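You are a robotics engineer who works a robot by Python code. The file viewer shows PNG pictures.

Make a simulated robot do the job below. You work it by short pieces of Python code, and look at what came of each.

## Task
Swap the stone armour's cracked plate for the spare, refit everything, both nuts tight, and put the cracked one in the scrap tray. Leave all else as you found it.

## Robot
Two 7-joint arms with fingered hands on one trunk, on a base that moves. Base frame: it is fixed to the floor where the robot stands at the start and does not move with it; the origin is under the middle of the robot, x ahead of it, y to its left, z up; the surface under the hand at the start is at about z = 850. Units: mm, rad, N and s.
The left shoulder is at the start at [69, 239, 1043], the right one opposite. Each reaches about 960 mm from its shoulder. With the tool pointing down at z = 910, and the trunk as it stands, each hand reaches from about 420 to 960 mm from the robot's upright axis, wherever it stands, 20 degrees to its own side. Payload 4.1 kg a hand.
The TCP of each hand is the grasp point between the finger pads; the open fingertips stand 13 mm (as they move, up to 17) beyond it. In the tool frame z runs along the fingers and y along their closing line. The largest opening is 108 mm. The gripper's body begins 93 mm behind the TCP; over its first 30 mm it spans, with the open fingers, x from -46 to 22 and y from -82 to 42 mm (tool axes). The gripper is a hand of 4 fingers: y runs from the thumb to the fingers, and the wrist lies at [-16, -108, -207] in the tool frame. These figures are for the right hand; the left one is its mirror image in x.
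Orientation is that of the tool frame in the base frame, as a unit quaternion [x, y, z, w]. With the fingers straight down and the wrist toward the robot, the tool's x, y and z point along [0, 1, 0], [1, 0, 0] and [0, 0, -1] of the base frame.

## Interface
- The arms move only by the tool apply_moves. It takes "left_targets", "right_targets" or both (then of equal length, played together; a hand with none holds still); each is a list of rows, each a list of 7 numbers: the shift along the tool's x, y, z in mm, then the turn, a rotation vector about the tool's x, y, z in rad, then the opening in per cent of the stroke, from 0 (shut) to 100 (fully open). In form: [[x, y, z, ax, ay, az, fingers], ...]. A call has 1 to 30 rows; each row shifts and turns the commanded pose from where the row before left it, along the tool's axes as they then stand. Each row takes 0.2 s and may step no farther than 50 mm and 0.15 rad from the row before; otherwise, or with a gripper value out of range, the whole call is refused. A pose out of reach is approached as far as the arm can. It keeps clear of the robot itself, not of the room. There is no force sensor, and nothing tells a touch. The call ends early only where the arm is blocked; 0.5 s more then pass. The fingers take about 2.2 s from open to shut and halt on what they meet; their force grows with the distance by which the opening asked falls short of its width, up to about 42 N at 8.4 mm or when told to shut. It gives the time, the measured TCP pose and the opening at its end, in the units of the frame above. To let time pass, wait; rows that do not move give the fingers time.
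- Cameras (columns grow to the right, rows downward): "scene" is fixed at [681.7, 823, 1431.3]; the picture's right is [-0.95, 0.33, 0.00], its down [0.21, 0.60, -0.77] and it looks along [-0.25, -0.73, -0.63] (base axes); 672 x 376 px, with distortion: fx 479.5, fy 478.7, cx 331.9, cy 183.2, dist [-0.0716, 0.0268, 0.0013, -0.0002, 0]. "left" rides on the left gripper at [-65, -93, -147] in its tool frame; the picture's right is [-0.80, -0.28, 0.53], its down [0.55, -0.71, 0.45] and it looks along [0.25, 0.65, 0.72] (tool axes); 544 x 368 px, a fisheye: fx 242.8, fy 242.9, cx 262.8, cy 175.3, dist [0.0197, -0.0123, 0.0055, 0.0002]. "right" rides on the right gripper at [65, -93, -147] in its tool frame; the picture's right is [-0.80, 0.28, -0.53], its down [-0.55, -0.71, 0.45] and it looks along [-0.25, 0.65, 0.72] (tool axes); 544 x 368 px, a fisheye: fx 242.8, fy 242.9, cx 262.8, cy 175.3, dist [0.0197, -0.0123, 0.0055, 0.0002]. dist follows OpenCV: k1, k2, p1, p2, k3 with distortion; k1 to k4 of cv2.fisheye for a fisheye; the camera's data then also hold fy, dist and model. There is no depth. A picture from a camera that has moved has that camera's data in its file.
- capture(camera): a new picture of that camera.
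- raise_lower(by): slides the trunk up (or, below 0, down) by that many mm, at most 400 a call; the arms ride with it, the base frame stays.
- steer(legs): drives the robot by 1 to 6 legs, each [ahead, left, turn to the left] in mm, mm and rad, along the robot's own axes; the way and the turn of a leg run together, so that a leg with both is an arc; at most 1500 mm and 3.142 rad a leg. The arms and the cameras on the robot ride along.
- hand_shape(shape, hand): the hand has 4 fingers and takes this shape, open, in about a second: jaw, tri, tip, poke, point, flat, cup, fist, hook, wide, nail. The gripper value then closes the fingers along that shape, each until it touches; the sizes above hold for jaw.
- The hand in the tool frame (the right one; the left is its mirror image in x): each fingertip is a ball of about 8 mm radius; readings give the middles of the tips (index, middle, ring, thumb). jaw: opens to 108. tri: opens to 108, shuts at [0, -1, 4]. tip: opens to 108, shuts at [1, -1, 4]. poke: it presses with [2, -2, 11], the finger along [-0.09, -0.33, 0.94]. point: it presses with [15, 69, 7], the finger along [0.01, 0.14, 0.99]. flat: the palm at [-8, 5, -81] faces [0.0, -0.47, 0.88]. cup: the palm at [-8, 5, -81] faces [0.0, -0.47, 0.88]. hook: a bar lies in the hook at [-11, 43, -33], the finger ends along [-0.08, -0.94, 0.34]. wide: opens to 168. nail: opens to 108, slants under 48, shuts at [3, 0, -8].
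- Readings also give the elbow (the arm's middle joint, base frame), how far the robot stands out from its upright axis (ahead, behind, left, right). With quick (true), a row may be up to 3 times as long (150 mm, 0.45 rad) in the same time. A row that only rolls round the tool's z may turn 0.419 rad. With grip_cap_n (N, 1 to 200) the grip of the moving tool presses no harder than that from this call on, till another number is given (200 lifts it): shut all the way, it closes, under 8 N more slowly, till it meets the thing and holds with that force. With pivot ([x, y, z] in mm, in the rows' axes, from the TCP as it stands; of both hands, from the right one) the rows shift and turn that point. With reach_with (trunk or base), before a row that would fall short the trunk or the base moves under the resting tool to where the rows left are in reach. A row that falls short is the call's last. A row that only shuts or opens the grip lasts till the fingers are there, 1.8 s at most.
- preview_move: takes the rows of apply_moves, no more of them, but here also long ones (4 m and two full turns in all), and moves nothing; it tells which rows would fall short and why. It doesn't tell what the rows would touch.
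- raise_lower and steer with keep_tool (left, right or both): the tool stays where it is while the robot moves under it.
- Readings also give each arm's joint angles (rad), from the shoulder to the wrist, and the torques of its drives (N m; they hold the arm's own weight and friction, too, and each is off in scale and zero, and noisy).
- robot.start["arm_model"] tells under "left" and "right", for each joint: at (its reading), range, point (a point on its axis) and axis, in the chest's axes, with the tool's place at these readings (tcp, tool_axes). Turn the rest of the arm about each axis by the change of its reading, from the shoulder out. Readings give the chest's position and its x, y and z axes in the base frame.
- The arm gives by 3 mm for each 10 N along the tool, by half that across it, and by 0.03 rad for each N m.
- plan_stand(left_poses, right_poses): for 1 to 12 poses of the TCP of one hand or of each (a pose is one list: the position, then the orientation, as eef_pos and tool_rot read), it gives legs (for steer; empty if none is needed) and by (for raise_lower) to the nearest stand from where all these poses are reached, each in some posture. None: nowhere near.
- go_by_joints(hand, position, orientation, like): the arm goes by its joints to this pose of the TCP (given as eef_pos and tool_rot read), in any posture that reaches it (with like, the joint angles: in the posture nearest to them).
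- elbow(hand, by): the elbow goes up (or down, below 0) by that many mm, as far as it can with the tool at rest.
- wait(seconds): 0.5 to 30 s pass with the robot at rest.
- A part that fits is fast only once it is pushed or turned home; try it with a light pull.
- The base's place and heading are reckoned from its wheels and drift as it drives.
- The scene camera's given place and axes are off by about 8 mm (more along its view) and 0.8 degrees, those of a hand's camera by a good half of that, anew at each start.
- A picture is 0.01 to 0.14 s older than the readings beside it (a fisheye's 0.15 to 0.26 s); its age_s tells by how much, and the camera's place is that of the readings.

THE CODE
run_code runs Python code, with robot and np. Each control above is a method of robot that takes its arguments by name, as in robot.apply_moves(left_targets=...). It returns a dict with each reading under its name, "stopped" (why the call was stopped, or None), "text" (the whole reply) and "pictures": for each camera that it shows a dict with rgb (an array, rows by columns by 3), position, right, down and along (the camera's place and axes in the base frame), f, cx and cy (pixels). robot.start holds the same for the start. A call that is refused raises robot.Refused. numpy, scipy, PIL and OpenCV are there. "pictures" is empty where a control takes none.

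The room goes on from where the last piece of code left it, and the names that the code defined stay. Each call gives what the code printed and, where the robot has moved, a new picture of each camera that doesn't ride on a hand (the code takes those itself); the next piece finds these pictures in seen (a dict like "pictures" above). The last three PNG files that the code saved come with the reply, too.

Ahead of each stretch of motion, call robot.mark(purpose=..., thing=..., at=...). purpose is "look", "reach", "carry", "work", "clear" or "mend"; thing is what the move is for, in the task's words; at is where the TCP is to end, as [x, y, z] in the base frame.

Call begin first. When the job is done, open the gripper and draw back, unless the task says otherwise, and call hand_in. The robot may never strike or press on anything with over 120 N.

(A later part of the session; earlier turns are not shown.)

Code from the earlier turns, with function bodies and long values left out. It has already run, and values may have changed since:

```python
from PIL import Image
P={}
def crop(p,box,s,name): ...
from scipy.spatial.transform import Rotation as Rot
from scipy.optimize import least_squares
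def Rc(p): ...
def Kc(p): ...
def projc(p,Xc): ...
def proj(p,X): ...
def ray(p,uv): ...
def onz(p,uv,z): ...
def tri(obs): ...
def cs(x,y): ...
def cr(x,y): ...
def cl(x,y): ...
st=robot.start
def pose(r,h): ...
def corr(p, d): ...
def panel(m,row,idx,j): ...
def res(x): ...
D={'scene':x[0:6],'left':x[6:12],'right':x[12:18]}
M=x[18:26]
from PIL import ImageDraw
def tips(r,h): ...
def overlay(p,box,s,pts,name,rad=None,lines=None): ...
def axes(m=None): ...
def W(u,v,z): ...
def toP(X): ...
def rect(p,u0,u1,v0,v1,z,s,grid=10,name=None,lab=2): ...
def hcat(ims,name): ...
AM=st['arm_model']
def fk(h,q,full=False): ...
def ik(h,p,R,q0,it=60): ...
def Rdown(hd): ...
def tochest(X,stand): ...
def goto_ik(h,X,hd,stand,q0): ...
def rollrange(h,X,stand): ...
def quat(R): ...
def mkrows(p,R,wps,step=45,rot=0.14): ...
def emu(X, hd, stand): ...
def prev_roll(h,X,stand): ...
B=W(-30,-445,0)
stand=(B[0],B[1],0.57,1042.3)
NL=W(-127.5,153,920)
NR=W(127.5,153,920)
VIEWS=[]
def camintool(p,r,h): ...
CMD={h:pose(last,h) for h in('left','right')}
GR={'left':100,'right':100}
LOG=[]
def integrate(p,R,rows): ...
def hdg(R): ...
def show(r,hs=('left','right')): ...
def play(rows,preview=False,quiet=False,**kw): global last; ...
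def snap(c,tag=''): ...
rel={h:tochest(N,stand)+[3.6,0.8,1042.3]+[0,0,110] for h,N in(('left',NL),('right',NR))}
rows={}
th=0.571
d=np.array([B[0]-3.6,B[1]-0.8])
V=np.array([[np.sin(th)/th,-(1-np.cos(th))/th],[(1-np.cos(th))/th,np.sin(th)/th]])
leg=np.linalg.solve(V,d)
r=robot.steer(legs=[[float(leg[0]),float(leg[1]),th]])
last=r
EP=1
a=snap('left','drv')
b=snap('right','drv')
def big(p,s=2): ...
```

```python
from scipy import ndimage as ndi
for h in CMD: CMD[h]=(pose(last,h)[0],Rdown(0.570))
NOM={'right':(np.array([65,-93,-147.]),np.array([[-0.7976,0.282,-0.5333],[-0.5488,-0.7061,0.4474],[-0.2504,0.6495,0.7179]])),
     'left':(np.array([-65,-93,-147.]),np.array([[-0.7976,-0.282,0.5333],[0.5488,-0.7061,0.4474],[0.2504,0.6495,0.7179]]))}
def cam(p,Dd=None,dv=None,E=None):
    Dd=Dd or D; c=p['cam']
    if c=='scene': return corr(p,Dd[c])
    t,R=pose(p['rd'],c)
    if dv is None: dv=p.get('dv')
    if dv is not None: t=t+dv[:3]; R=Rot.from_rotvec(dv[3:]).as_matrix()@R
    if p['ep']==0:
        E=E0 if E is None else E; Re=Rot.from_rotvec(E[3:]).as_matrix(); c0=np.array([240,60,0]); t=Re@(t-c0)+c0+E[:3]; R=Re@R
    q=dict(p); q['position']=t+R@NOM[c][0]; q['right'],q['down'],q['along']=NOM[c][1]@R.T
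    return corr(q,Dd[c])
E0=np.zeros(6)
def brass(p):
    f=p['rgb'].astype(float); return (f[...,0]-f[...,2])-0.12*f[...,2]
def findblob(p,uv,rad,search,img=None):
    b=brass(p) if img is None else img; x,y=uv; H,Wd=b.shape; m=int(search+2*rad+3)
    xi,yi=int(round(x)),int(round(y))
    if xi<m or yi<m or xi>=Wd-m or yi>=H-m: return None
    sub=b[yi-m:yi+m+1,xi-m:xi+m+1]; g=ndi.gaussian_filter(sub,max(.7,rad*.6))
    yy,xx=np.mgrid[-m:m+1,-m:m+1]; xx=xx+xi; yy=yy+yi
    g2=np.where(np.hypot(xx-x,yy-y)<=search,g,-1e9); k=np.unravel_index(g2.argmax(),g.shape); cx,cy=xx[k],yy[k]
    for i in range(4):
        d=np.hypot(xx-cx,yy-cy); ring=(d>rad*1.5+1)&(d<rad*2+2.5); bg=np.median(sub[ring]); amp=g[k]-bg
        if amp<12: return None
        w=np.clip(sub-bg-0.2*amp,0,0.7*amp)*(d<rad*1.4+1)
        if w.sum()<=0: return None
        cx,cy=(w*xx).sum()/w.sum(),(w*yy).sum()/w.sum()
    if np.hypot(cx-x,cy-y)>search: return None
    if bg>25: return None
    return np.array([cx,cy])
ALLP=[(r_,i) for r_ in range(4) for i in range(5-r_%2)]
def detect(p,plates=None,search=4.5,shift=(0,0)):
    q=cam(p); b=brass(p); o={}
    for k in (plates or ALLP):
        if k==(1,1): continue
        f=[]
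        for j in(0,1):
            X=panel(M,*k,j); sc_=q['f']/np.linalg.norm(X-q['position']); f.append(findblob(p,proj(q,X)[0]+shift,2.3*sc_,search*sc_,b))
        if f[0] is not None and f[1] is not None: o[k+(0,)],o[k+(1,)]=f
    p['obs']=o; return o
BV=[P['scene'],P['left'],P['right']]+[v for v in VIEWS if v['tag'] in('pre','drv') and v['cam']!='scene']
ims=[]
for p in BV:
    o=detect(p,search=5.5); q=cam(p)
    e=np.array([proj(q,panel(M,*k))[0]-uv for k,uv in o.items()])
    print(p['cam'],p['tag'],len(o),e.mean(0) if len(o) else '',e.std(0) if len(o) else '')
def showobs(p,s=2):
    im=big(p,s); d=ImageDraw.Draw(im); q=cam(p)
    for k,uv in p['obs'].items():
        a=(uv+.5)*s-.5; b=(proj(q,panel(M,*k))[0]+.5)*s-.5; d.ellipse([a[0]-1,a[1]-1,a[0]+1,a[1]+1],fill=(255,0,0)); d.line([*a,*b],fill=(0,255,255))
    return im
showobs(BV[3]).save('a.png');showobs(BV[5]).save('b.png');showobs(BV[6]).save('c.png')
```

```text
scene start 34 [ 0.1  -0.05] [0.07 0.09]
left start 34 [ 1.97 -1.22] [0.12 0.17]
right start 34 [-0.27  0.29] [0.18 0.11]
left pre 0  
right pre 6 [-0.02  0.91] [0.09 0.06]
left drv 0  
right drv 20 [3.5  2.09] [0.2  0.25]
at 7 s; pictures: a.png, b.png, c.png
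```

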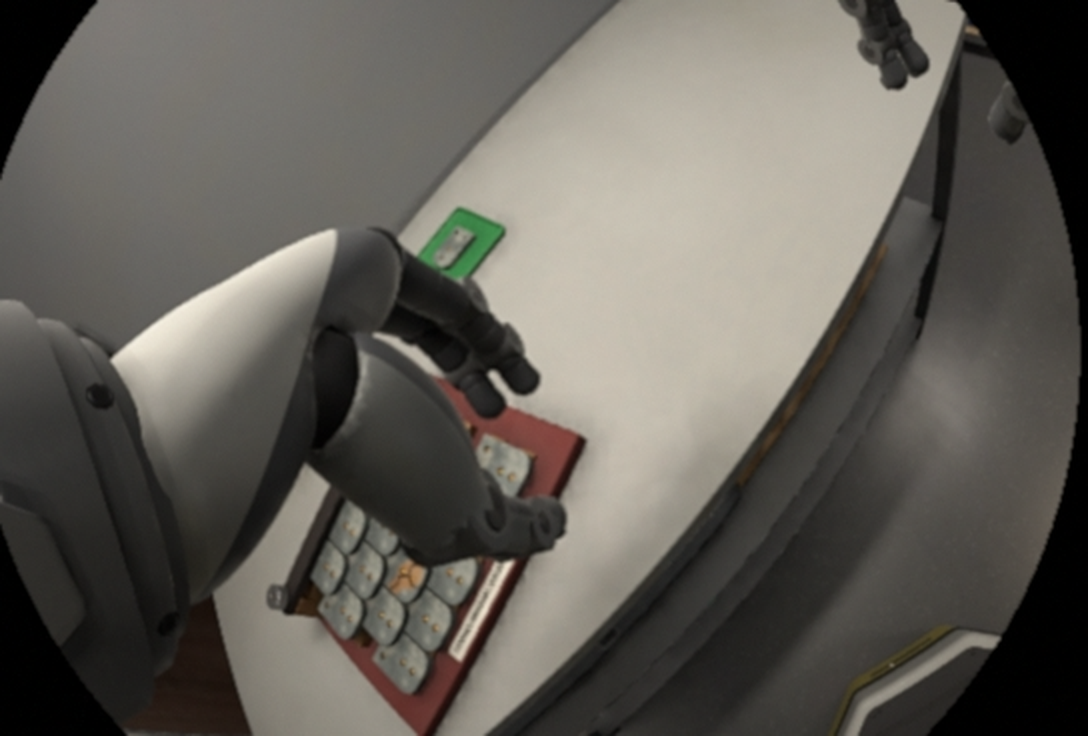

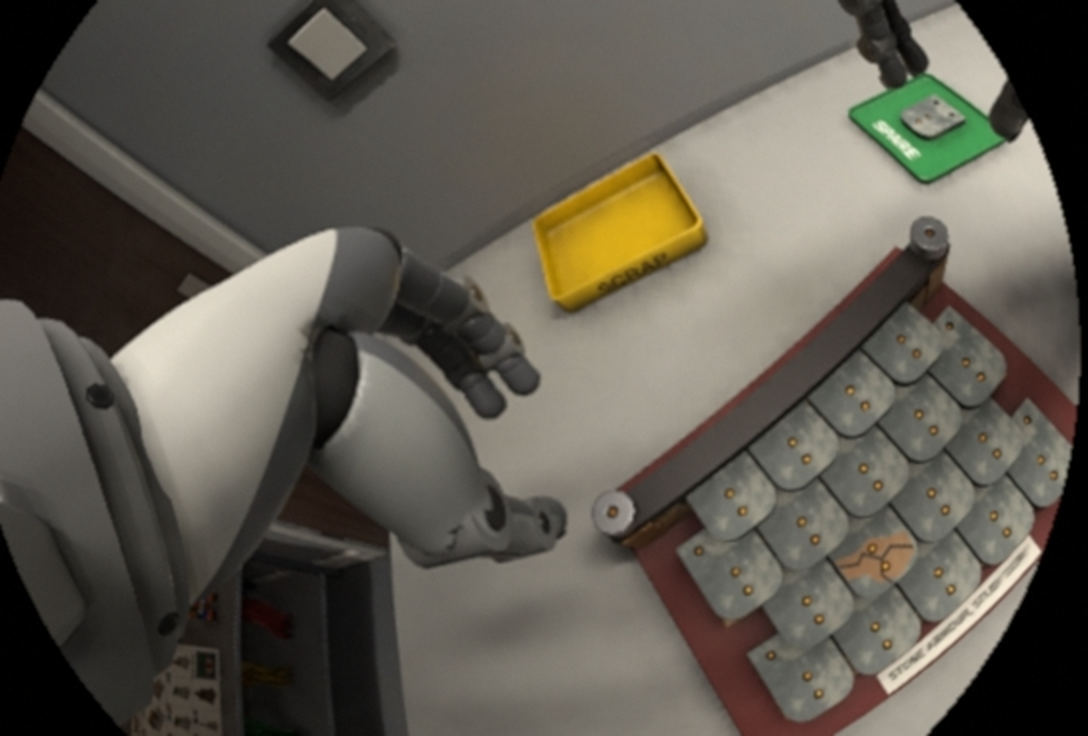

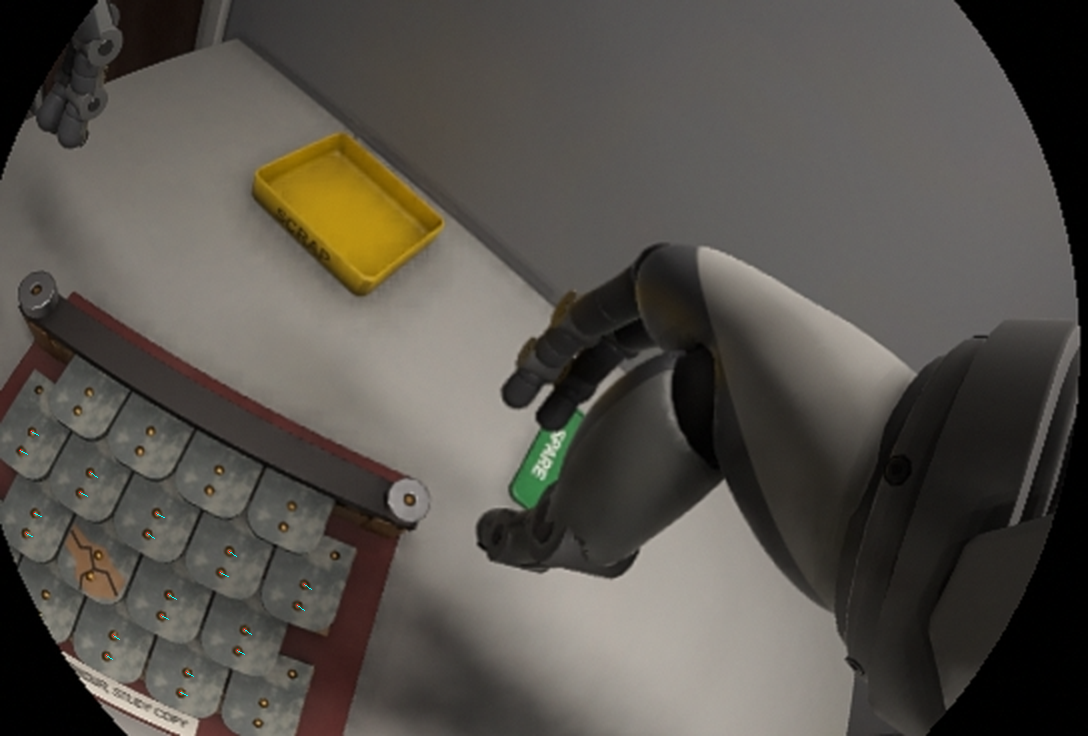

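```python
def bestshift(p,plates=None,rng=12):
    q=cam(p); b=brass(p); g=np.clip(ndi.gaussian_filter(b,1.2)-ndi.median_filter(b,11),0,25)
    X=np.array([panel(M,*k,j) for k in (plates or ALLP) for j in(0,1) if k!=(1,1)]); uv=proj(q,X)
    best=(-1,None)
    for dx in range(-rng,rng+1):
        for dy in range(-rng,rng+1):
            v=ndi.map_coordinates(g,[uv[:,1]+dy,uv[:,0]+dx],order=1).sum()
            if v>best[0]: best=(v,(dx,dy))
    return np.array(best[1])
def det2(p,plates=None):
    sh=bestshift(p,plates); o=detect(p,plates,4.0,sh); q=cam(p)
    if len(o)>3:
        e={k:proj(q,panel(M,*k))[0]-uv for k,uv in o.items()}; med=np.median(list(e.values()),0)
        p['obs']={k:o[k] for k in o if np.linalg.norm(e[k]-med)<2.0}
    return sh
for p in BV: print(p['cam'],p['tag'],det2(p),len(p['obs']))
FIXP=np.array([46,38,8,13.])
def BA(views,sp=0.5,sr=0.0015,verbose=True,fix=0.1):
    global D,M,E0,COV
    hv=[v for v in views if v['cam']!='scene']
    def unpack(x): return {'scene':x[0:6],'left':x[6:12],'right':x[12:18]},x[18:26],x[26:32],x[32:].reshape(-1,6)
    pre=[(v,np.array(list(v['obs'].keys())),np.array(list(v['obs'].values()))) for v in views if len(v['obs'])]
    def res(x):
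        Dd,m,E,dv=unpack(x); out=[]
        U,V=axes(m)
        for v,K,uv in pre:
            i=[j for j,w in enumerate(hv) if w is v]
            q=cam(v,Dd,dv[i[0]] if i else None,E)
            X=m[:3]+np.outer(m[4]*(K[:,1]+.5*(K[:,0]%2)-2),U)+np.outer(m[5]*K[:,0]+m[7]*K[:,2],V)+np.outer(m[6]*K[:,0],[0,0,1])
            out.append(((proj(q,X)-uv)/0.25).ravel())
        out+=[x[0:6]/np.array([8,8,10,.015,.015,.015]),x[6:12]/np.array([3,3,4,.007,.007,.007]),x[12:18]/np.array([3,3,4,.007,.007,.007]),
              (m[4:]-FIXP)/fix,E/np.array([6,6,.5,.001,.001,.015]),(dv/np.array([sp]*3+[sr]*3)).ravel()]
        return np.concatenate(out)
    x0=np.r_[D['scene'],D['left'],D['right'],M,E0,np.array([v.get('dv',np.zeros(6)) if v.get('dv') is not None else np.zeros(6) for v in hv]).ravel()]
    s=least_squares(res,x0,x_scale='jac',loss='soft_l1',f_scale=2.5); D,M,E0,dv=unpack(s.x)
    for v,d_ in zip(hv,dv): v['dv']=d_
    COV=np.linalg.inv(s.jac.T@s.jac); sd=np.sqrt(np.diag(COV))
    if verbose:
        k=np.array([1,1,1,57.3,57.3,57.3])
        for i,c in enumerate(D): print(c,D[c]*k,'+-',sd[6*i:6*i+6]*k)
        print('M',M.round(4).tolist(),sd[18:26]); print('E',E0*k)
        for v in views:
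            if not len(v['obs']): continue
            q=cam(v); e=np.array([proj(q,panel(M,*kk))[0]-uv for kk,uv in v['obs'].items()])
            print(v['cam'],v['tag'],len(e),'rms %.2f'%np.sqrt((e**2).mean()),v['dv']*k if v['cam']!='scene' else '')
BA(BV,fix=1.0)
```

```text
scene start [0 0] 34
left start [-2  1] 34
right start [0 0] 34
left pre [-2  3] 18
right pre [ 0 -1] 6
left drv [-5  5] 34
right drv [-3 -2] 28
scene [ 3.25 -0.73  0.98 -0.39 -1.21  1.25] +- [2.83 3.1  2.68 0.18 0.16 0.13]
left [ 3.86 -0.36  0.54 -0.27  0.53  0.38] +- [2.42 2.13 2.64 0.13 0.15 0.11]
right [-0.88 -2.92 -2.81  0.38  0.09  0.1 ] +- [2.15 2.36 2.72 0.16 0.15 0.13]
M [604.4442, 324.1081, 872.8531, 0.6853, 45.9526, 38.0494, 7.9075, 12.9328] [2.38 2.44 2.62 0.   0.1  0.09 0.11 0.06]
E [-0.49  1.36 -0.28 -0.02  0.03  0.55]
scene start 34 rms 0.06 
left start 34 rms 0.09 [-0.17 -0.01 -0.02 -0.01  0.04 -0.01]
right start 34 rms 0.07 [ 0.24  0.05  0.07  0.   -0.04 -0.  ]
left pre 18 rms 0.14 [ 0.23 -0.11 -0.22 -0.02 -0.01 -0.03]
right pre 6 rms 0.07 [-0.31  0.08 -0.1  -0.01  0.03  0.05]
left drv 34 rms 0.08 [-0.09 -0.01  0.18  0.03  0.01  0.03]
right drv 28 rms 0.06 [ 0.11 -0.    0.09  0.01  0.   -0.05]
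at 7 s; pictures: none, as the robot has not moved
```

```python
vl,vr=BV[5],BV[6]
def studs(p,guess,rad=3,search=5):
    q=cam(p); sc_=q['f']/np.linalg.norm(guess-q['position']); return findblob(p,proj(q,guess)[0],rad*sc_,search*sc_)
for nm,g in(('L',W(-127.5,153,920)),('R',W(127.5,153,920))):
    ob=[(cam(p),studs(p,g)) for p in BV]; ob=[o for o in ob if o[1] is not None]; X,e=tri(ob); print(nm,toP(X),e)
hcat([rect(cam(vl),-155,-95,125,185,921,10,5),rect(cam(vr),95,155,125,185,921,10,5)],'a.png')
def zoomat(p,X,half,s,name=None,pts=None,rad=None,lines=None):
    q=cam(p); uv=proj(q,X)[0].round().astype(int); return overlay(q,(uv[0]-half,uv[1]-half,uv[0]+half,uv[1]+half),s,pts,name,rad,lines)
def circ(u,v,z,r): return np.array([W(u+r*np.cos(a),v+r*np.sin(a),z) for a in np.linspace(0,2*np.pi,37)])
def box(u0,u1,v0,v1,z): return np.array([W(u,v,z) for (ua,va),(ub,vb) in zip([(u0,v0),(u1,v0),(u1,v1),(u0,v1)],[(u1,v0),(u1,v1),(u0,v1),(u0,v0)]) for u,v in zip(np.linspace(ua,ub,12),np.linspace(va,vb,12))])
ln=[circ(s_*127,152.5,z,13) for s_ in(-1,1) for z in(921,909)]+[box(-138,138,141.5,163.5,z) for z in(905,897)]
hcat([zoomat(P['right'],W(127,153,905),22,12,lines=ln),zoomat(P['right'],W(-127,153,905),22,12,lines=ln),zoomat(P['scene'],W(127,153,905),22,12,lines=ln)],'b.png')
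hcat([zoomat(P['right'],W(127,153,905),22,12),zoomat(P['right'],W(-127,153,905),22,12),zoomat(P['scene'],W(127,153,905),22,12)],'c.png')
for sg in(1,-1):
    rows={h:[[0,0,(60/21 if sg>0 else 0),0,0,sg*0.2,42]]*21 for h in CMD}
    play(rows,preview=True)
```

```text
L [-126.86  152.29  921.46] [[0.0, -0.0], [-0.0, 0.0], [0.1, -0.1], [-0.1, 0.0]]
R [126.72 152.3  921.34] [[-0.0, -0.0], [-0.0, -0.0], [-0.0, 0.0]]
left hand would fall short: row 7, 8, 9, 10, 11, 12, 13, 14, 15, 16, 17, 18, 19, 20, 21 (row 7: joint 1, 2 at its end (1 is at the shoulder); short by 2.0 mm and 0.052 rad; another posture of the arm reaches the last pose; with reach_with the robot looks for a place from which the rows are in reach)
left hand would fall short: row 1, 2, 3, 4, 5, 6, 7, 8, 9, 10, 11, 12, 13, 14, 15, 16, 17, 18, 19, 20, 21 (row 1: joint 1, 2 at its end (1 is at the shoulder); short by 0.0 mm and 0.192 rad; another posture of the arm reaches the last pose; with reach_with the robot looks for a place from which the rows are in reach)
right hand would fall short: row 5, 6, 7, 8, 9, 10, 11, 12, 13, 14, 15, 16, 17, 18, 19, 20 (row 5: joint 7 at its end (1 is at the shoulder); short by 0.0 mm and 0.192 rad; another posture of the arm reaches the last pose; with reach_with the robot looks for a place from which the rows are in reach)
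at 7 s; pictures: scene, a.png, b.png, c.png
```

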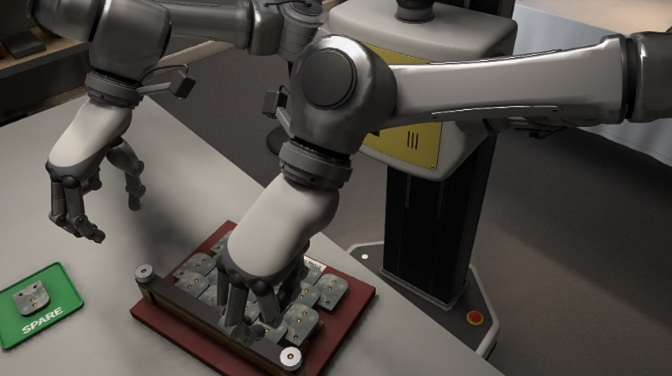

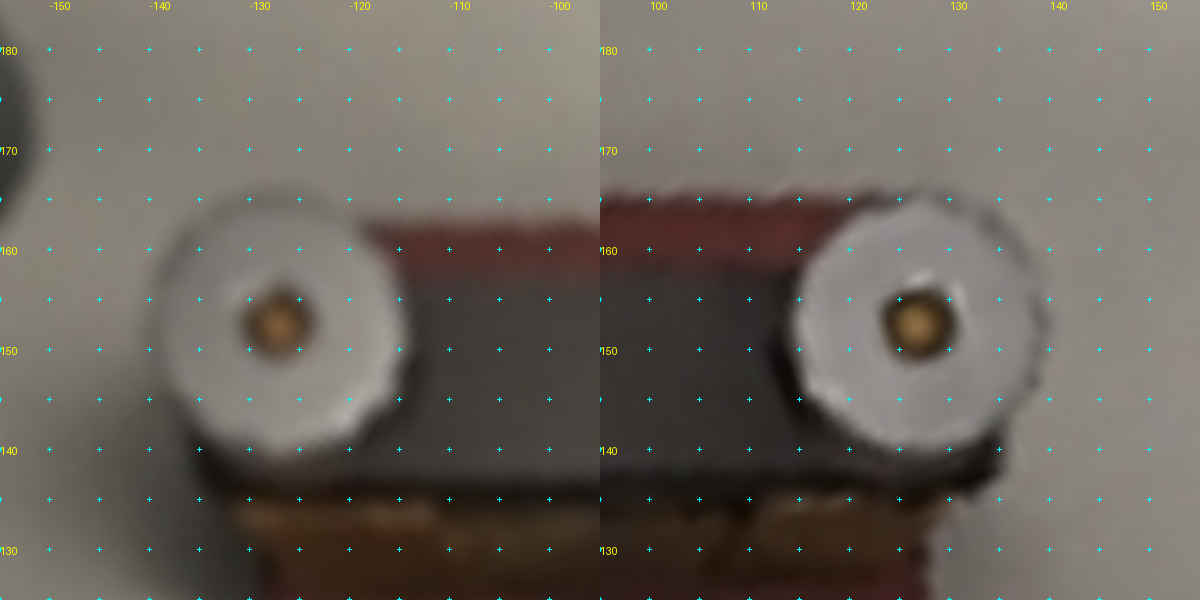

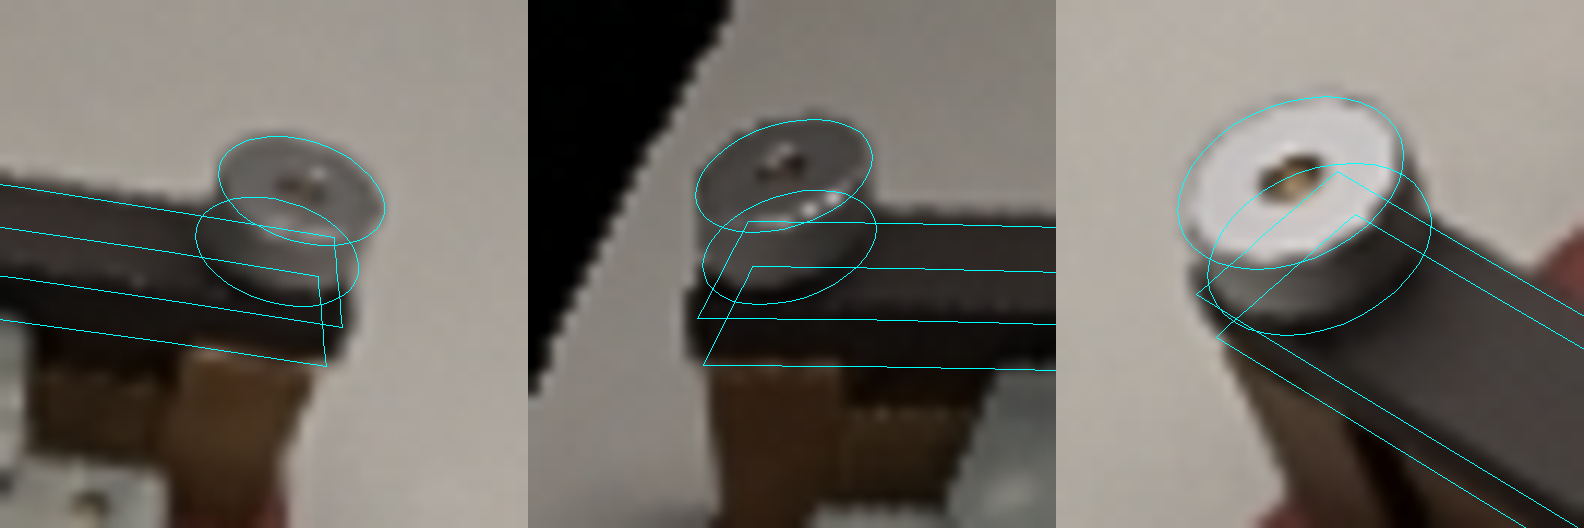

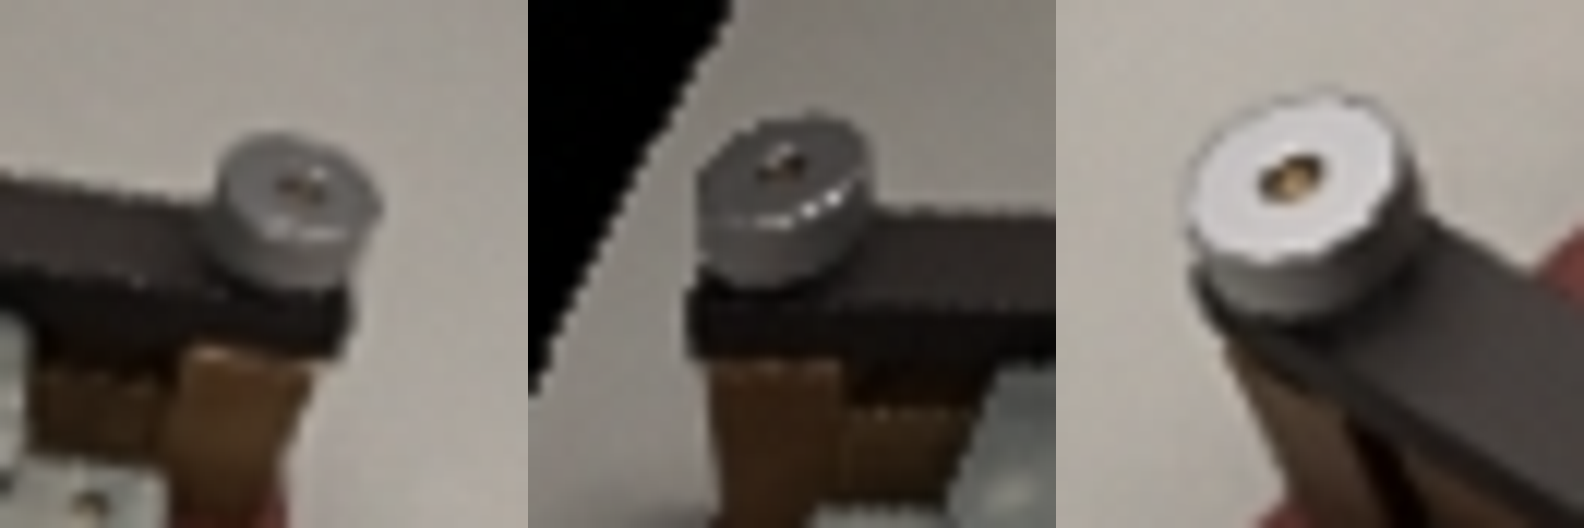

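```python
def chestT(r): return np.array(r['chest position']),np.array(r['chest axes']).T
cp,cR=chestT(last)
q=np.array(last['left_joint angles']); p0,R0=fk('left',q); print(cp+cR@p0,pose(last,'left')[0])
def selfmotion(h,q,sg,n=40,st_=0.1):
    p0,R0=fk(h,q); out=[]; prev=None
    for i in range(n):
        pp,RR,pts,axs=fk(h,q,True); J=np.r_[np.cross(axs,pp-pts).T/300,axs.T]; nv=np.linalg.svd(J)[2][-1]
        if prev is None:
            dz=fk(h,q+nv*.01,True)[2][3][2]-pts[3][2]; nv=nv*np.sign(dz)*sg
        else: nv=nv*np.sign(nv@prev)
        prev=nv; q=q+nv*st_
        for k in range(3):
            pp,RR,pts,axs=fk(h,q,True); J=np.r_[np.cross(axs,pp-pts).T/300,axs.T]; q=q+np.linalg.pinv(J)@np.r_[(p0-pp)/300,Rot.from_matrix(R0@RR.T).as_rotvec()]
        out.append((q.copy(),pts[3]))
    return out
for qq,e in selfmotion('left',q,-1,60)[::3]: print(qq,e)
print(np.array(AM['left']['range']).T)
```

```text
[ 648.69  511.98 1033.4 ] [ 649.6  515.3 1030.1]
[-1.09  2.55  1.48  2.12  1.42 -1.21  1.41] [283.61 462.8  209.84]
[-1.27  2.56  1.69  2.12  1.37 -1.33  1.39] [298.8  471.48 177.89]
[-1.44  2.58  1.89  2.12  1.32 -1.44  1.37] [314.1  475.4  143.59]
[-1.6   2.64  2.09  2.12  1.25 -1.57  1.34] [329.86 473.74 105.91]
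[-1.75  2.72  2.28  2.12  1.18 -1.71  1.29] [346.07 464.76  64.35]
[-1.87  2.82  2.46  2.12  1.1  -1.85  1.23] [362.05 446.29  19.98]
[-1.97  2.96  2.61  2.11  0.99 -2.    1.14] [376.38 417.16 -23.87]
[-2.03  3.1   2.74  2.1   0.85 -2.13  1.03] [387.5  378.81 -62.52]
[-2.06  3.24  2.84  2.08  0.7  -2.24  0.89] [394.56 335.26 -92.35]
[-2.08  3.38  2.93  2.05  0.52 -2.32  0.74] [ 397.77  290.84 -112.47]
[-2.07  3.5   3.02  2.02  0.33 -2.36  0.57] [ 397.94  248.04 -124.11]
[-2.06  3.61  3.1   1.98  0.14 -2.37  0.39] [ 395.75  207.34 -129.01]
[-2.03  3.72  3.19  1.94 -0.06 -2.36  0.22] [ 391.55  168.33 -128.34]
[-1.99  3.83  3.3   1.89 -0.24 -2.33  0.05] [ 385.44  130.52 -122.64]
[-1.94  3.93  3.42  1.86 -0.42 -2.27 -0.11] [ 377.35   93.84 -111.97]
[-1.87  4.02  3.57  1.82 -0.59 -2.2  -0.25] [367.31  58.9  -96.36]
[-1.78  4.11  3.73  1.79 -0.74 -2.11 -0.37] [355.58  26.99 -76.24]
[-1.66  4.19  3.92  1.77 -0.87 -2.01 -0.47] [342.74  -0.54 -52.7 ]
[-1.53  4.24  4.11  1.75 -0.99 -1.91 -0.55] [329.4  -22.97 -27.06]
[-1.39  4.28  4.32  1.73 -1.1  -1.81 -0.61] [315.96 -40.37  -0.3 ]
[[-1.15 -0.4  -2.57  0.03 -2.86 -2.01 -3.  ]
 [ 2.97  2.57  2.57  2.51  2.86  2.01  3.  ]]
at 7 s; pictures: none, as the robot has not moved
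```

```python
for qq,e in selfmotion('left',q,1,80)[::3]: print(qq,e)
rng=np.random.default_rng(0); rg=np.array(AM['left']['range']); sols=[]
for i in range(60):
    q1,ok=ik('left',p0,R0,rg[:,0]+rng.random(7)*(rg[:,1]-rg[:,0]),80)
    if ok: sols.append((q1,fk('left',q1,True)[2][3]))
for s_,e in sorted(sols,key=lambda a:a[0][0])[::2]: print(s_,e)
```

```text
[-0.98  2.56  1.35  2.12  1.46 -1.13  1.42] [273.31 454.34 230.36]
[-0.81  2.59  1.14  2.12  1.51 -1.01  1.43] [257.28 437.05 260.55]
[-0.65  2.65  0.94  2.13  1.58 -0.88  1.44] [240.28 412.93 290.2 ]
[-0.5   2.74  0.76  2.13  1.65 -0.73  1.43] [222.44 380.23 318.44]
[-0.39  2.85  0.59  2.14  1.75 -0.57  1.4 ] [204.9  338.26 342.77]
[-0.3   2.98  0.46  2.13  1.89 -0.42  1.33] [190.22 291.   359.33]
[-0.26  3.09  0.39  2.12  2.09 -0.32  1.19] [181.1  249.83 366.43]
[-0.24  3.17  0.35  2.1   2.31 -0.27  1.01] [176.68 220.2  367.76]
[-0.23  3.23  0.32  2.07  2.53 -0.26  0.83] [174.68 197.94 366.73]
[-0.22  3.28  0.3   2.03  2.75 -0.26  0.63] [173.9  179.14 364.49]
[-0.22  3.33  0.28  1.99  2.97 -0.28  0.44] [173.86 161.6  361.29]
[-0.22  3.38  0.24  1.94  3.18 -0.31  0.25] [174.35 143.97 357.  ]
[-0.22  3.43  0.19  1.9   3.39 -0.35  0.06] [175.36 125.21 351.24]
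[-0.23  3.5   0.12  1.86  3.6  -0.4  -0.12] [177.02 104.35 343.33]
[-0.24  3.57  0.04  1.82  3.81 -0.47 -0.29] [179.68  80.53 332.17]
[-0.25  3.66 -0.07  1.79  4.   -0.57 -0.44] [183.97  53.36 316.24]
[-0.28  3.77 -0.19  1.76  4.18 -0.69 -0.56] [190.71  23.71 294.01]
[-0.33  3.88 -0.34  1.74  4.34 -0.82 -0.65] [200.52  -5.67 265.02]
[-0.4   3.99 -0.5   1.73  4.48 -0.97 -0.71] [213.23 -31.19 230.67]
[-0.5   4.1  -0.69  1.72  4.61 -1.11 -0.74] [227.91 -50.23 193.73]
[-0.62  4.18 -0.88  1.72  4.71 -1.25 -0.74] [243.32 -62.05 156.97]
[-0.75  4.24 -1.09  1.71  4.81 -1.37 -0.74] [258.55 -67.38 122.13]
[-0.9   4.28 -1.3   1.71  4.9  -1.49 -0.72] [273.17 -67.37  89.71]
[-1.06  4.3  -1.51  1.71  4.99 -1.6  -0.69] [287.19 -62.97  59.45]
[-1.21  4.3  -1.73  1.72  5.08 -1.7  -0.66] [300.82 -54.6   30.76]
[-1.37  4.28 -1.94  1.73  5.18 -1.8  -0.61] [314.27 -42.23   3.11]
[-1.52  4.25 -2.14  1.74  5.28 -1.9  -0.56] [327.71 -25.42 -23.76]
[ 1.54  1.16 -1.01  2.26  1.3  -1.61  1.42] [359.52 487.63 110.12]
[ 1.56  1.17 -1.04  2.26  1.3  -1.59  1.43] [356.75 488.31 116.43]
[ 1.58  1.14 -0.96  1.86 -1.8   1.59 -2.09] [363.63 479.26 120.86]
[ 1.6   1.15 -0.99  1.86 -1.79  1.57 -2.08] [361.13 479.72 126.55]
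[ 2.23  1.23 -1.91  2.27  1.4  -1.08  1.53] [288.02 459.19 261.79]
[ 2.28  1.22 -1.97  2.26  1.41 -1.04  1.54] [282.94 453.5  271.83]
[ 2.29  1.18 -1.97  1.86 -1.49  1.02 -2.04] [289.72 441.94 276.77]
at 7 s; pictures: none, as the robot has not moved
```

```python
cp,cR=chestT(last)
def w2c(X,R): return cR.T@(X-cp),cR.T@R
NL=W(-126.8,152.3,921.4); NR=W(126.8,152.3,921.4)
qn=np.array([1.56,1.17,-1.04,2.26,1.3,-1.59,1.43]); tab={}
for sg in(-1,1):
    qq=qn
    for a in np.arange(0,260,10):
        qq,ok=ik('left',*w2c(NL+[0,0,70],Rdown(0.57+sg*np.radians(a))),qq,40); tab[sg*a]=qq
        if a%40==0: print(sg*a,ok,qq,fk('left',qq,True)[2][3])
qq=np.array(last['right_joint angles'])
for a in np.arange(0,260,10):
    qq,ok=ik('right',*w2c(NR+[0,0,70],Rdown(0.57-np.radians(a))),qq,40)
    if a%40==0: print('R',-a,ok,qq,fk('right',qq,True)[2][3])
q=np.array(last['left_joint angles'])
for a in(0,-100,-200):
    print(a)
    for t in np.linspace(0,1,7):
        pp,RR,pts,axs=fk('left',q+(tab[a]-q)*t,True); print('  ',toP(cp+cR@pp).round(),RR[:,2],toP(cp+cR@pts[3]).round())
```

```text
0 True [ 1.52  1.21 -1.14  2.31  1.22 -1.5   1.47] [346.73 501.59 106.62]
-40 True [ 1.43  1.31 -1.04  2.21  1.51 -1.11  0.62] [315.63 530.93  96.28]
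-80 True [ 1.37  1.21 -0.89  1.95  2.01 -1.23 -0.33] [340.92 515.08  74.15]
-120 True [ 1.42  1.02 -0.87  1.64  2.28 -1.63 -1.02] [390.31 463.41  67.07]
-160 True [ 1.78  0.91 -1.4   1.41  2.53 -1.84 -1.8 ] [409.8  392.5  157.17]
-200 True [ 2.06  0.75 -1.84  1.42  2.53 -1.92 -2.57] [404.27 313.61 228.21]
-240 False [ 2.01  0.79 -1.68  1.68  2.17 -1.95 -2.94] [405.67 329.09 218.34]
0 True [ 1.52  1.21 -1.14  2.31  1.22 -1.5   1.47] [346.73 501.59 106.62]
40 True [ 2.03  1.07 -1.71  2.23  1.45 -1.59  2.22] [353.13 421.33 227.64]
80 True [ 2.31  0.8  -2.05  1.97  1.94 -1.57  2.67] [349.03 310.16 299.47]
120 True [ 2.41  0.54 -2.34  1.62  2.5  -1.59  2.9 ] [349.24 210.57 311.94]
160 False [ 2.36  0.41 -2.51  1.29  2.8  -1.75  2.94] [368.62 172.41 286.56]
200 False [ 2.25  0.44 -2.51  1.03  2.8  -1.95  2.94] [395.5  193.48 256.51]
240 False [ 2.19  0.51 -2.51  0.88  2.8  -1.95  2.94] [406.79 226.02 242.55]
R 0 True [ 1.7   0.95 -1.19  1.77 -1.86  1.48 -1.94] [ 406.74 -417.82  134.98]
R -40 True [ 2.09  0.78 -1.72  1.61 -1.6   1.56 -1.27] [ 394.31 -324.6   239.88]
R -80 True [ 2.22  0.57 -2.04  1.33 -1.2   1.69 -0.85] [ 392.11 -238.28  262.42]
R -120 True [ 2.18  0.44 -2.24  1.04 -0.8   1.88 -0.46] [ 408.09 -200.29  237.02]
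R -160 False [ 2.11  0.44 -2.38  0.89 -0.39  1.95  0.07] [ 424.36 -210.27  210.43]
R -200 True [ 1.95  0.64 -2.05  0.96 -0.34  1.8   0.84] [ 436.29 -292.56  176.17]
R -240 True [ 1.83  0.87 -1.78  1.23 -0.45  1.38  1.55] [ 416.52 -382.01  157.82]
0
   [-117.  153. 1033.] [ 0.  0. -1.] [-450. -111. 1262.]
   [-277.  166. 1106.] [ 0.15  0.11 -0.98] [-510. -205. 1288.]
   [-397.  146. 1122.] [ 0.21  0.06 -0.98] [-569. -270. 1248.]
   [-433.  141. 1077.] [ 0.21 -0.08 -0.97] [-608. -273. 1173.]
   [-372.  161. 1022.] [ 0.14 -0.22 -0.97] [-610. -213. 1109.]
   [-248.  172.  995.] [ 0.04 -0.21 -0.98] [-567. -119. 1096.]
   [-127.  152.  991.] [ 0.  0. -1.] [-484.  -39. 1148.]
-100
   [-117.  153. 1033.] [ 0.  0. -1.] [-450. -111. 1262.]
   [-291.  163. 1109.] [ 0.04  0.16 -0.99] [-515. -205. 1283.]
   [-420.  133. 1121.] [ 0.01  0.12 -0.99] [-575. -269. 1238.]
   [-462.  121. 1070.] [-0.04 -0.01 -1.  ] [-613. -272. 1156.]
   [-405.  144. 1010.] [-0.07 -0.1  -0.99] [-612. -210. 1083.]
   [-274.  166.  985.] [-0.07 -0.09 -0.99] [-563. -110. 1059.]
   [-127.  152.  991.] [ 0.  0. -1.] [-471.  -19. 1099.]
-200
   [-117.  153. 1033.] [ 0.  0. -1.] [-450. -111. 1262.]
   [-378.  151. 1103.] [-0.08  0.31 -0.95] [-531. -226. 1277.]
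   [-526.   95. 1053.] [-0.23  0.27 -0.94] [-599. -278. 1197.]
   [-503.  105.  941.] [-0.2   0.2  -0.96] [-615. -225. 1098.]
   [-358.  151.  885.] [-0.03  0.09 -1.  ] [-558. -103. 1066.]
   [-205.  165.  908.] [ 0.05 -0.04 -1.  ] [-438.   -3. 1136.]
   [-127.  152.  991.] [ 0.  0. -1.] [-291.   -3. 1269.]
at 7 s; pictures: none, as the robot has not moved
```

```python
tgt=NL+[0,0,85]; Rt=Rdown(0.57-np.radians(100))
robot.mark(purpose='reach',thing='left nut',at=tgt.tolist())
try:
    r=robot.go_by_joints(hand='left',position=tgt.tolist(),orientation=quat(Rt),like=tab[-100].tolist()); last=r; CMD['left']=(tgt,Rt); print(r['text']); show(r)
    a=snap('left','h-100'); big(a).save('a.png')
except robot.Refused as e: print('refused',e)
```

```text
time: 12.5
left_eef_pos: [642.3, 518.1, 1006.4]
left_tool_rot: [0.98, 0.199, 0.0, 0.001]
left_width: 45.6
left_shape: tri
left_fingertips: [[-8.4, 31.2, 4.3], [10.0, 30.2, 4.3], [27.0, -7.2, -59.9], [2.9, -30.6, 3.5]]
left_joint angles: [1.365, 1.089, -0.761, 1.778, 2.154, -1.484, -0.644]
left_joint torques: [22.01, 8.84, 9.68, -0.13, -0.33, 0.69, 0.13]
left_elbow: [293.8, 675.4, 1097.8]
right_eef_pos: [808.1, 312.7, 1030.3]
right_tool_rot: [0.481, 0.877, -0.001, 0.0]
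right_width: 44.1
right_shape: tri
right_fingertips: [[10.1, 30.0, 4.0], [-10.0, 30.7, 4.7], [-27.2, -8.7, -60.2], [-2.8, -30.8, 2.4]]
right_joint angles: [1.677, 0.962, -1.051, 1.737, -1.84, 1.585, -2.026]
right_joint torques: [25.5, 4.88, 9.32, 0.04, 0.3, -0.28, 0.1]
right_elbow: [811.0, -75.6, 1173.8]
trunk travel left (down, up): [-550.0, 390.0]
robot x, y, heading: [240.7, 59.2, 0.57]
stands out: [682.0, 289.0, 571.0, 494.0]
chest position: [245.1, 64.2, 1038.9]
chest axes: [[0.8425, 0.5387, -0.0045], [-0.5387, 0.8425, -0.0005], [0.0035, 0.0028, 1.0]]
t=12.5 left: P[-126.2  152.1 1006.4] hd -106.3 err [ 0.2 -0.6  0. ] [-0.11 -0.02  0.3 ] w 45.6 elbow [ 294.  675. 1098.] q [1.365, 1.089, -0.761, 1.778, 2.154, -1.484, -0.644] stop None
    tips [[-8.4, 31.2, 4.3], [10.0, 30.2, 4.3]] [2.9, -30.6, 3.5] tau [22.01, 8.84, 9.68, -0.13, -0.33, 0.69, 0.13]
t=12.5 right: P[ 137.7  150.5 1030.3] hd -6.8 err [-0.4 -1.1  1.6] [-0.1   0.05 -0.14] w 44.1 elbow [ 811.  -76. 1174.] q [1.677, 0.962, -1.051, 1.737, -1.84, 1.585, -2.026] stop None
    tips [[10.1, 30.0, 4.0], [-10.0, 30.7, 4.7]] [-2.8, -30.8, 2.4] tau [25.5, 4.88, 9.32, 0.04, 0.3, -0.28, 0.1]
at 13 s; pictures: scene, a.png
```

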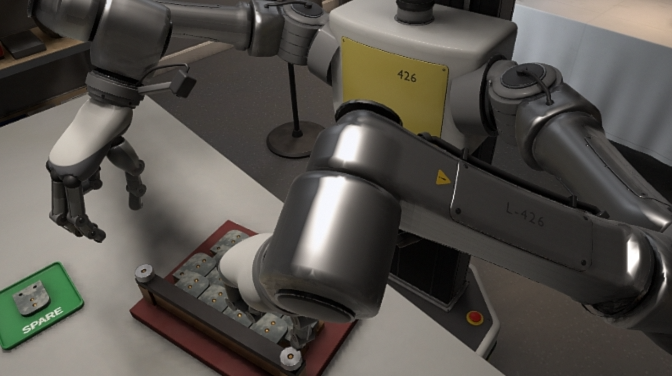

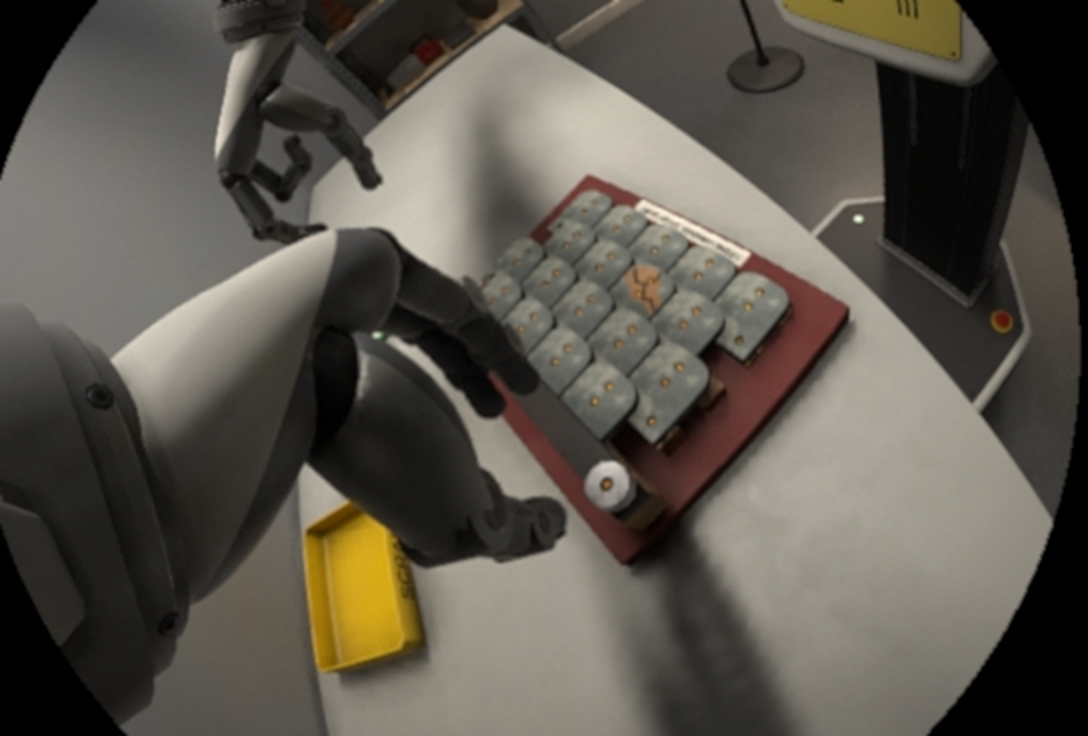

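```python
a['obs']={}; print(det2(a),len(a['obs'])); BV.append(a); BA(BV)
def stud(s_): return W(s_*126.9,152.3,M[2]+48.6)
H0=0.57
def path(h,keys,start=None):
    # keys: (pos, heading, grip, nrows); returns rows
    p,R=start or CMD[h]; g=GR[h] if start is None else keys[0][2]; rows=[]; hd=HD[h]
    for k in keys:
        p1,h1,g1,n=k[:4]; p0=p.copy(); g0=g
        for i in range(1,n+1):
            pi=p0+(np.array(p1)-p0)*i/n; Ri=Rdown(hd+(h1-hd)*i/n)
            if len(k)>4 and k[4] is not None: Ri=Ri@k[4](i/n)
            g=g1 if (len(k)>5 and k[5]) else g0+(g1-g0)*i/n
            rows.append([*map(float,np.round(R.T@(pi-p),4)),*map(float,np.round(Rot.from_matrix(R.T@Ri).as_rotvec(),6)),float(g)]); p,R=pi,Ri
        hd=h1
    return rows
HD={'left':H0-np.radians(100),'right':H0}
SG={'left':-1,'right':1}
for lo,hi in((-200,40),(-220,40),(-210,45)):
    rows={h:path(h,[(stud(SG[h])+[0,0,30],H0+np.radians(lo),42,12),(stud(SG[h])+[0,0,0],H0+np.radians(lo),42,1),(stud(SG[h]),H0+np.radians(hi),42,16)]) for h in CMD}
    print(lo,hi); play(rows,preview=True)
```

```text
[ 1 -3] 32
scene [ 6.09 -3.39  2.44 -0.45 -1.28  1.25] +- [1.67 2.51 1.91 0.13 0.15 0.12]
left [ 3.94  1.67 -1.62 -0.28  0.58  0.37] +- [1.45 1.25 1.87 0.09 0.1  0.1 ]
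right [-1.38 -1.31 -5.15  0.38  0.06  0.07] +- [1.52 1.39 2.02 0.14 0.15 0.12]
M [601.8835, 322.6083, 873.5714, 0.6862, 45.9643, 38.0354, 7.95, 12.9451] [0.64 0.55 2.56 0.   0.06 0.06 0.06 0.05]
E [ 0.34 -0.37 -0.21 -0.    0.01  0.59]
scene start 34 rms 0.06 
left start 34 rms 0.09 [-0.17  0.02 -0.    0.    0.02 -0.01]
right start 34 rms 0.07 [ 0.2   0.06  0.02  0.   -0.04 -0.01]
left pre 18 rms 0.14 [ 0.26 -0.13 -0.09 -0.   -0.03 -0.02]
right pre 6 rms 0.07 [-0.29  0.05 -0.13 -0.02  0.03  0.05]
left drv 34 rms 0.09 [-0.08 -0.06  0.29  0.03  0.    0.07]
right drv 28 rms 0.06 [ 0.06 -0.01  0.16  0.02  0.01 -0.04]
left h-100 32 rms 0.09 [ 0.04  0.08 -0.24  0.02  0.04 -0.05]
-200 40
every row is in reach
-220 40
every row is in reach
-210 45
every row is in reach
at 13 s; pictures: scene
```

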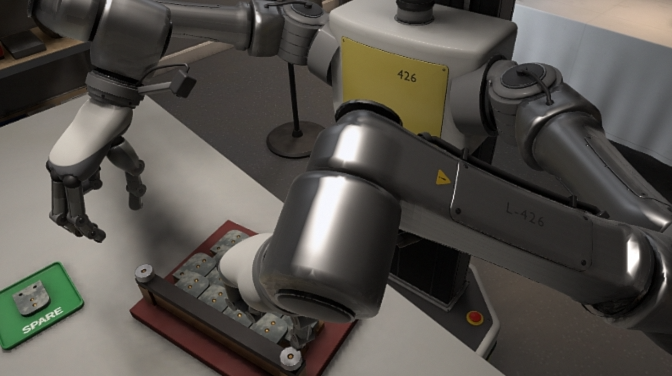

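```python
def go(keys,**kw):
    rows={h:path(h,k) for h,k in keys.items()}
    r=play(rows,**kw)
    if not kw.get('preview'):
        for h,k in keys.items(): HD[h]=k[-1][1]
    return r
rad=np.radians
robot.mark(purpose='reach',thing='nuts',at=(stud(1)+[0,0,30]).tolist())
go({'right':[(stud(1)+[0,0,75],H0-rad(100),42,13)]})
b=snap('right','h-100')
go({h:[(stud(SG[h])+[0,0,32],H0-rad(205),42,13)] for h in CMD})
a2=snap('left','h-205'); b2=snap('right','h-205'); s2=snap('scene','h-205')
for p in(b,a2,b2): print(det2(p),len(p['obs']))
showobs(b).save('a.png'); showobs(a2).save('b.png'); showobs(b2).save('c.png')
```

```text
t=16.2 right: P[127.2 150.6 999.3] hd -106.5 err [-1.1 -1.3  2.1] [-0.34 -0.07  0.19] w 44.1 elbow [ 714.   86. 1281.] q [2.142, 0.55, -1.97, 1.197, -1.133, 1.894, -0.606] stop None
    tips [[10.1, 30.0, 4.0], [-10.0, 30.7, 4.7]] [-2.8, -30.8, 2.4] tau [27.54, 8.05, 5.96, -2.51, 0.69, 0.77, 0.05]
t=19.4 left: P[-127.4  152.8  954.9] hd -212.0 err [0.1 0.7 0.7] [-0.33  0.14 -0.36] w 45.6 elbow [ 415.  590. 1205.] q [1.838, 0.798, -1.525, 1.525, 2.346, -2.007, -2.447] stop None
    tips [[-8.4, 31.2, 4.3], [10.0, 30.2, 4.3]] [2.9, -30.6, 3.5] tau [25.0, 7.49, 8.98, -1.86, -0.5, -0.53, 0.09]
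t=19.4 right: P[127.6 151.2 956.4] hd -211.8 err [-0.4 -1.2  2.2] [-0.32 -0.02 -0.12] w 44.1 elbow [ 774.   40. 1218.] q [1.939, 0.675, -2.094, 1.08, -0.312, 1.658, 0.894] stop None
    tips [[10.1, 30.0, 4.0], [-10.0, 30.7, 4.7]] [-2.8, -30.8, 2.4] tau [29.89, 6.58, 6.47, -1.9, 1.63, 0.74, 0.02]
[0 1] 18
[0 1] 20
[0 2] 8
at 19 s; pictures: scene, a.png, b.png, c.png
```

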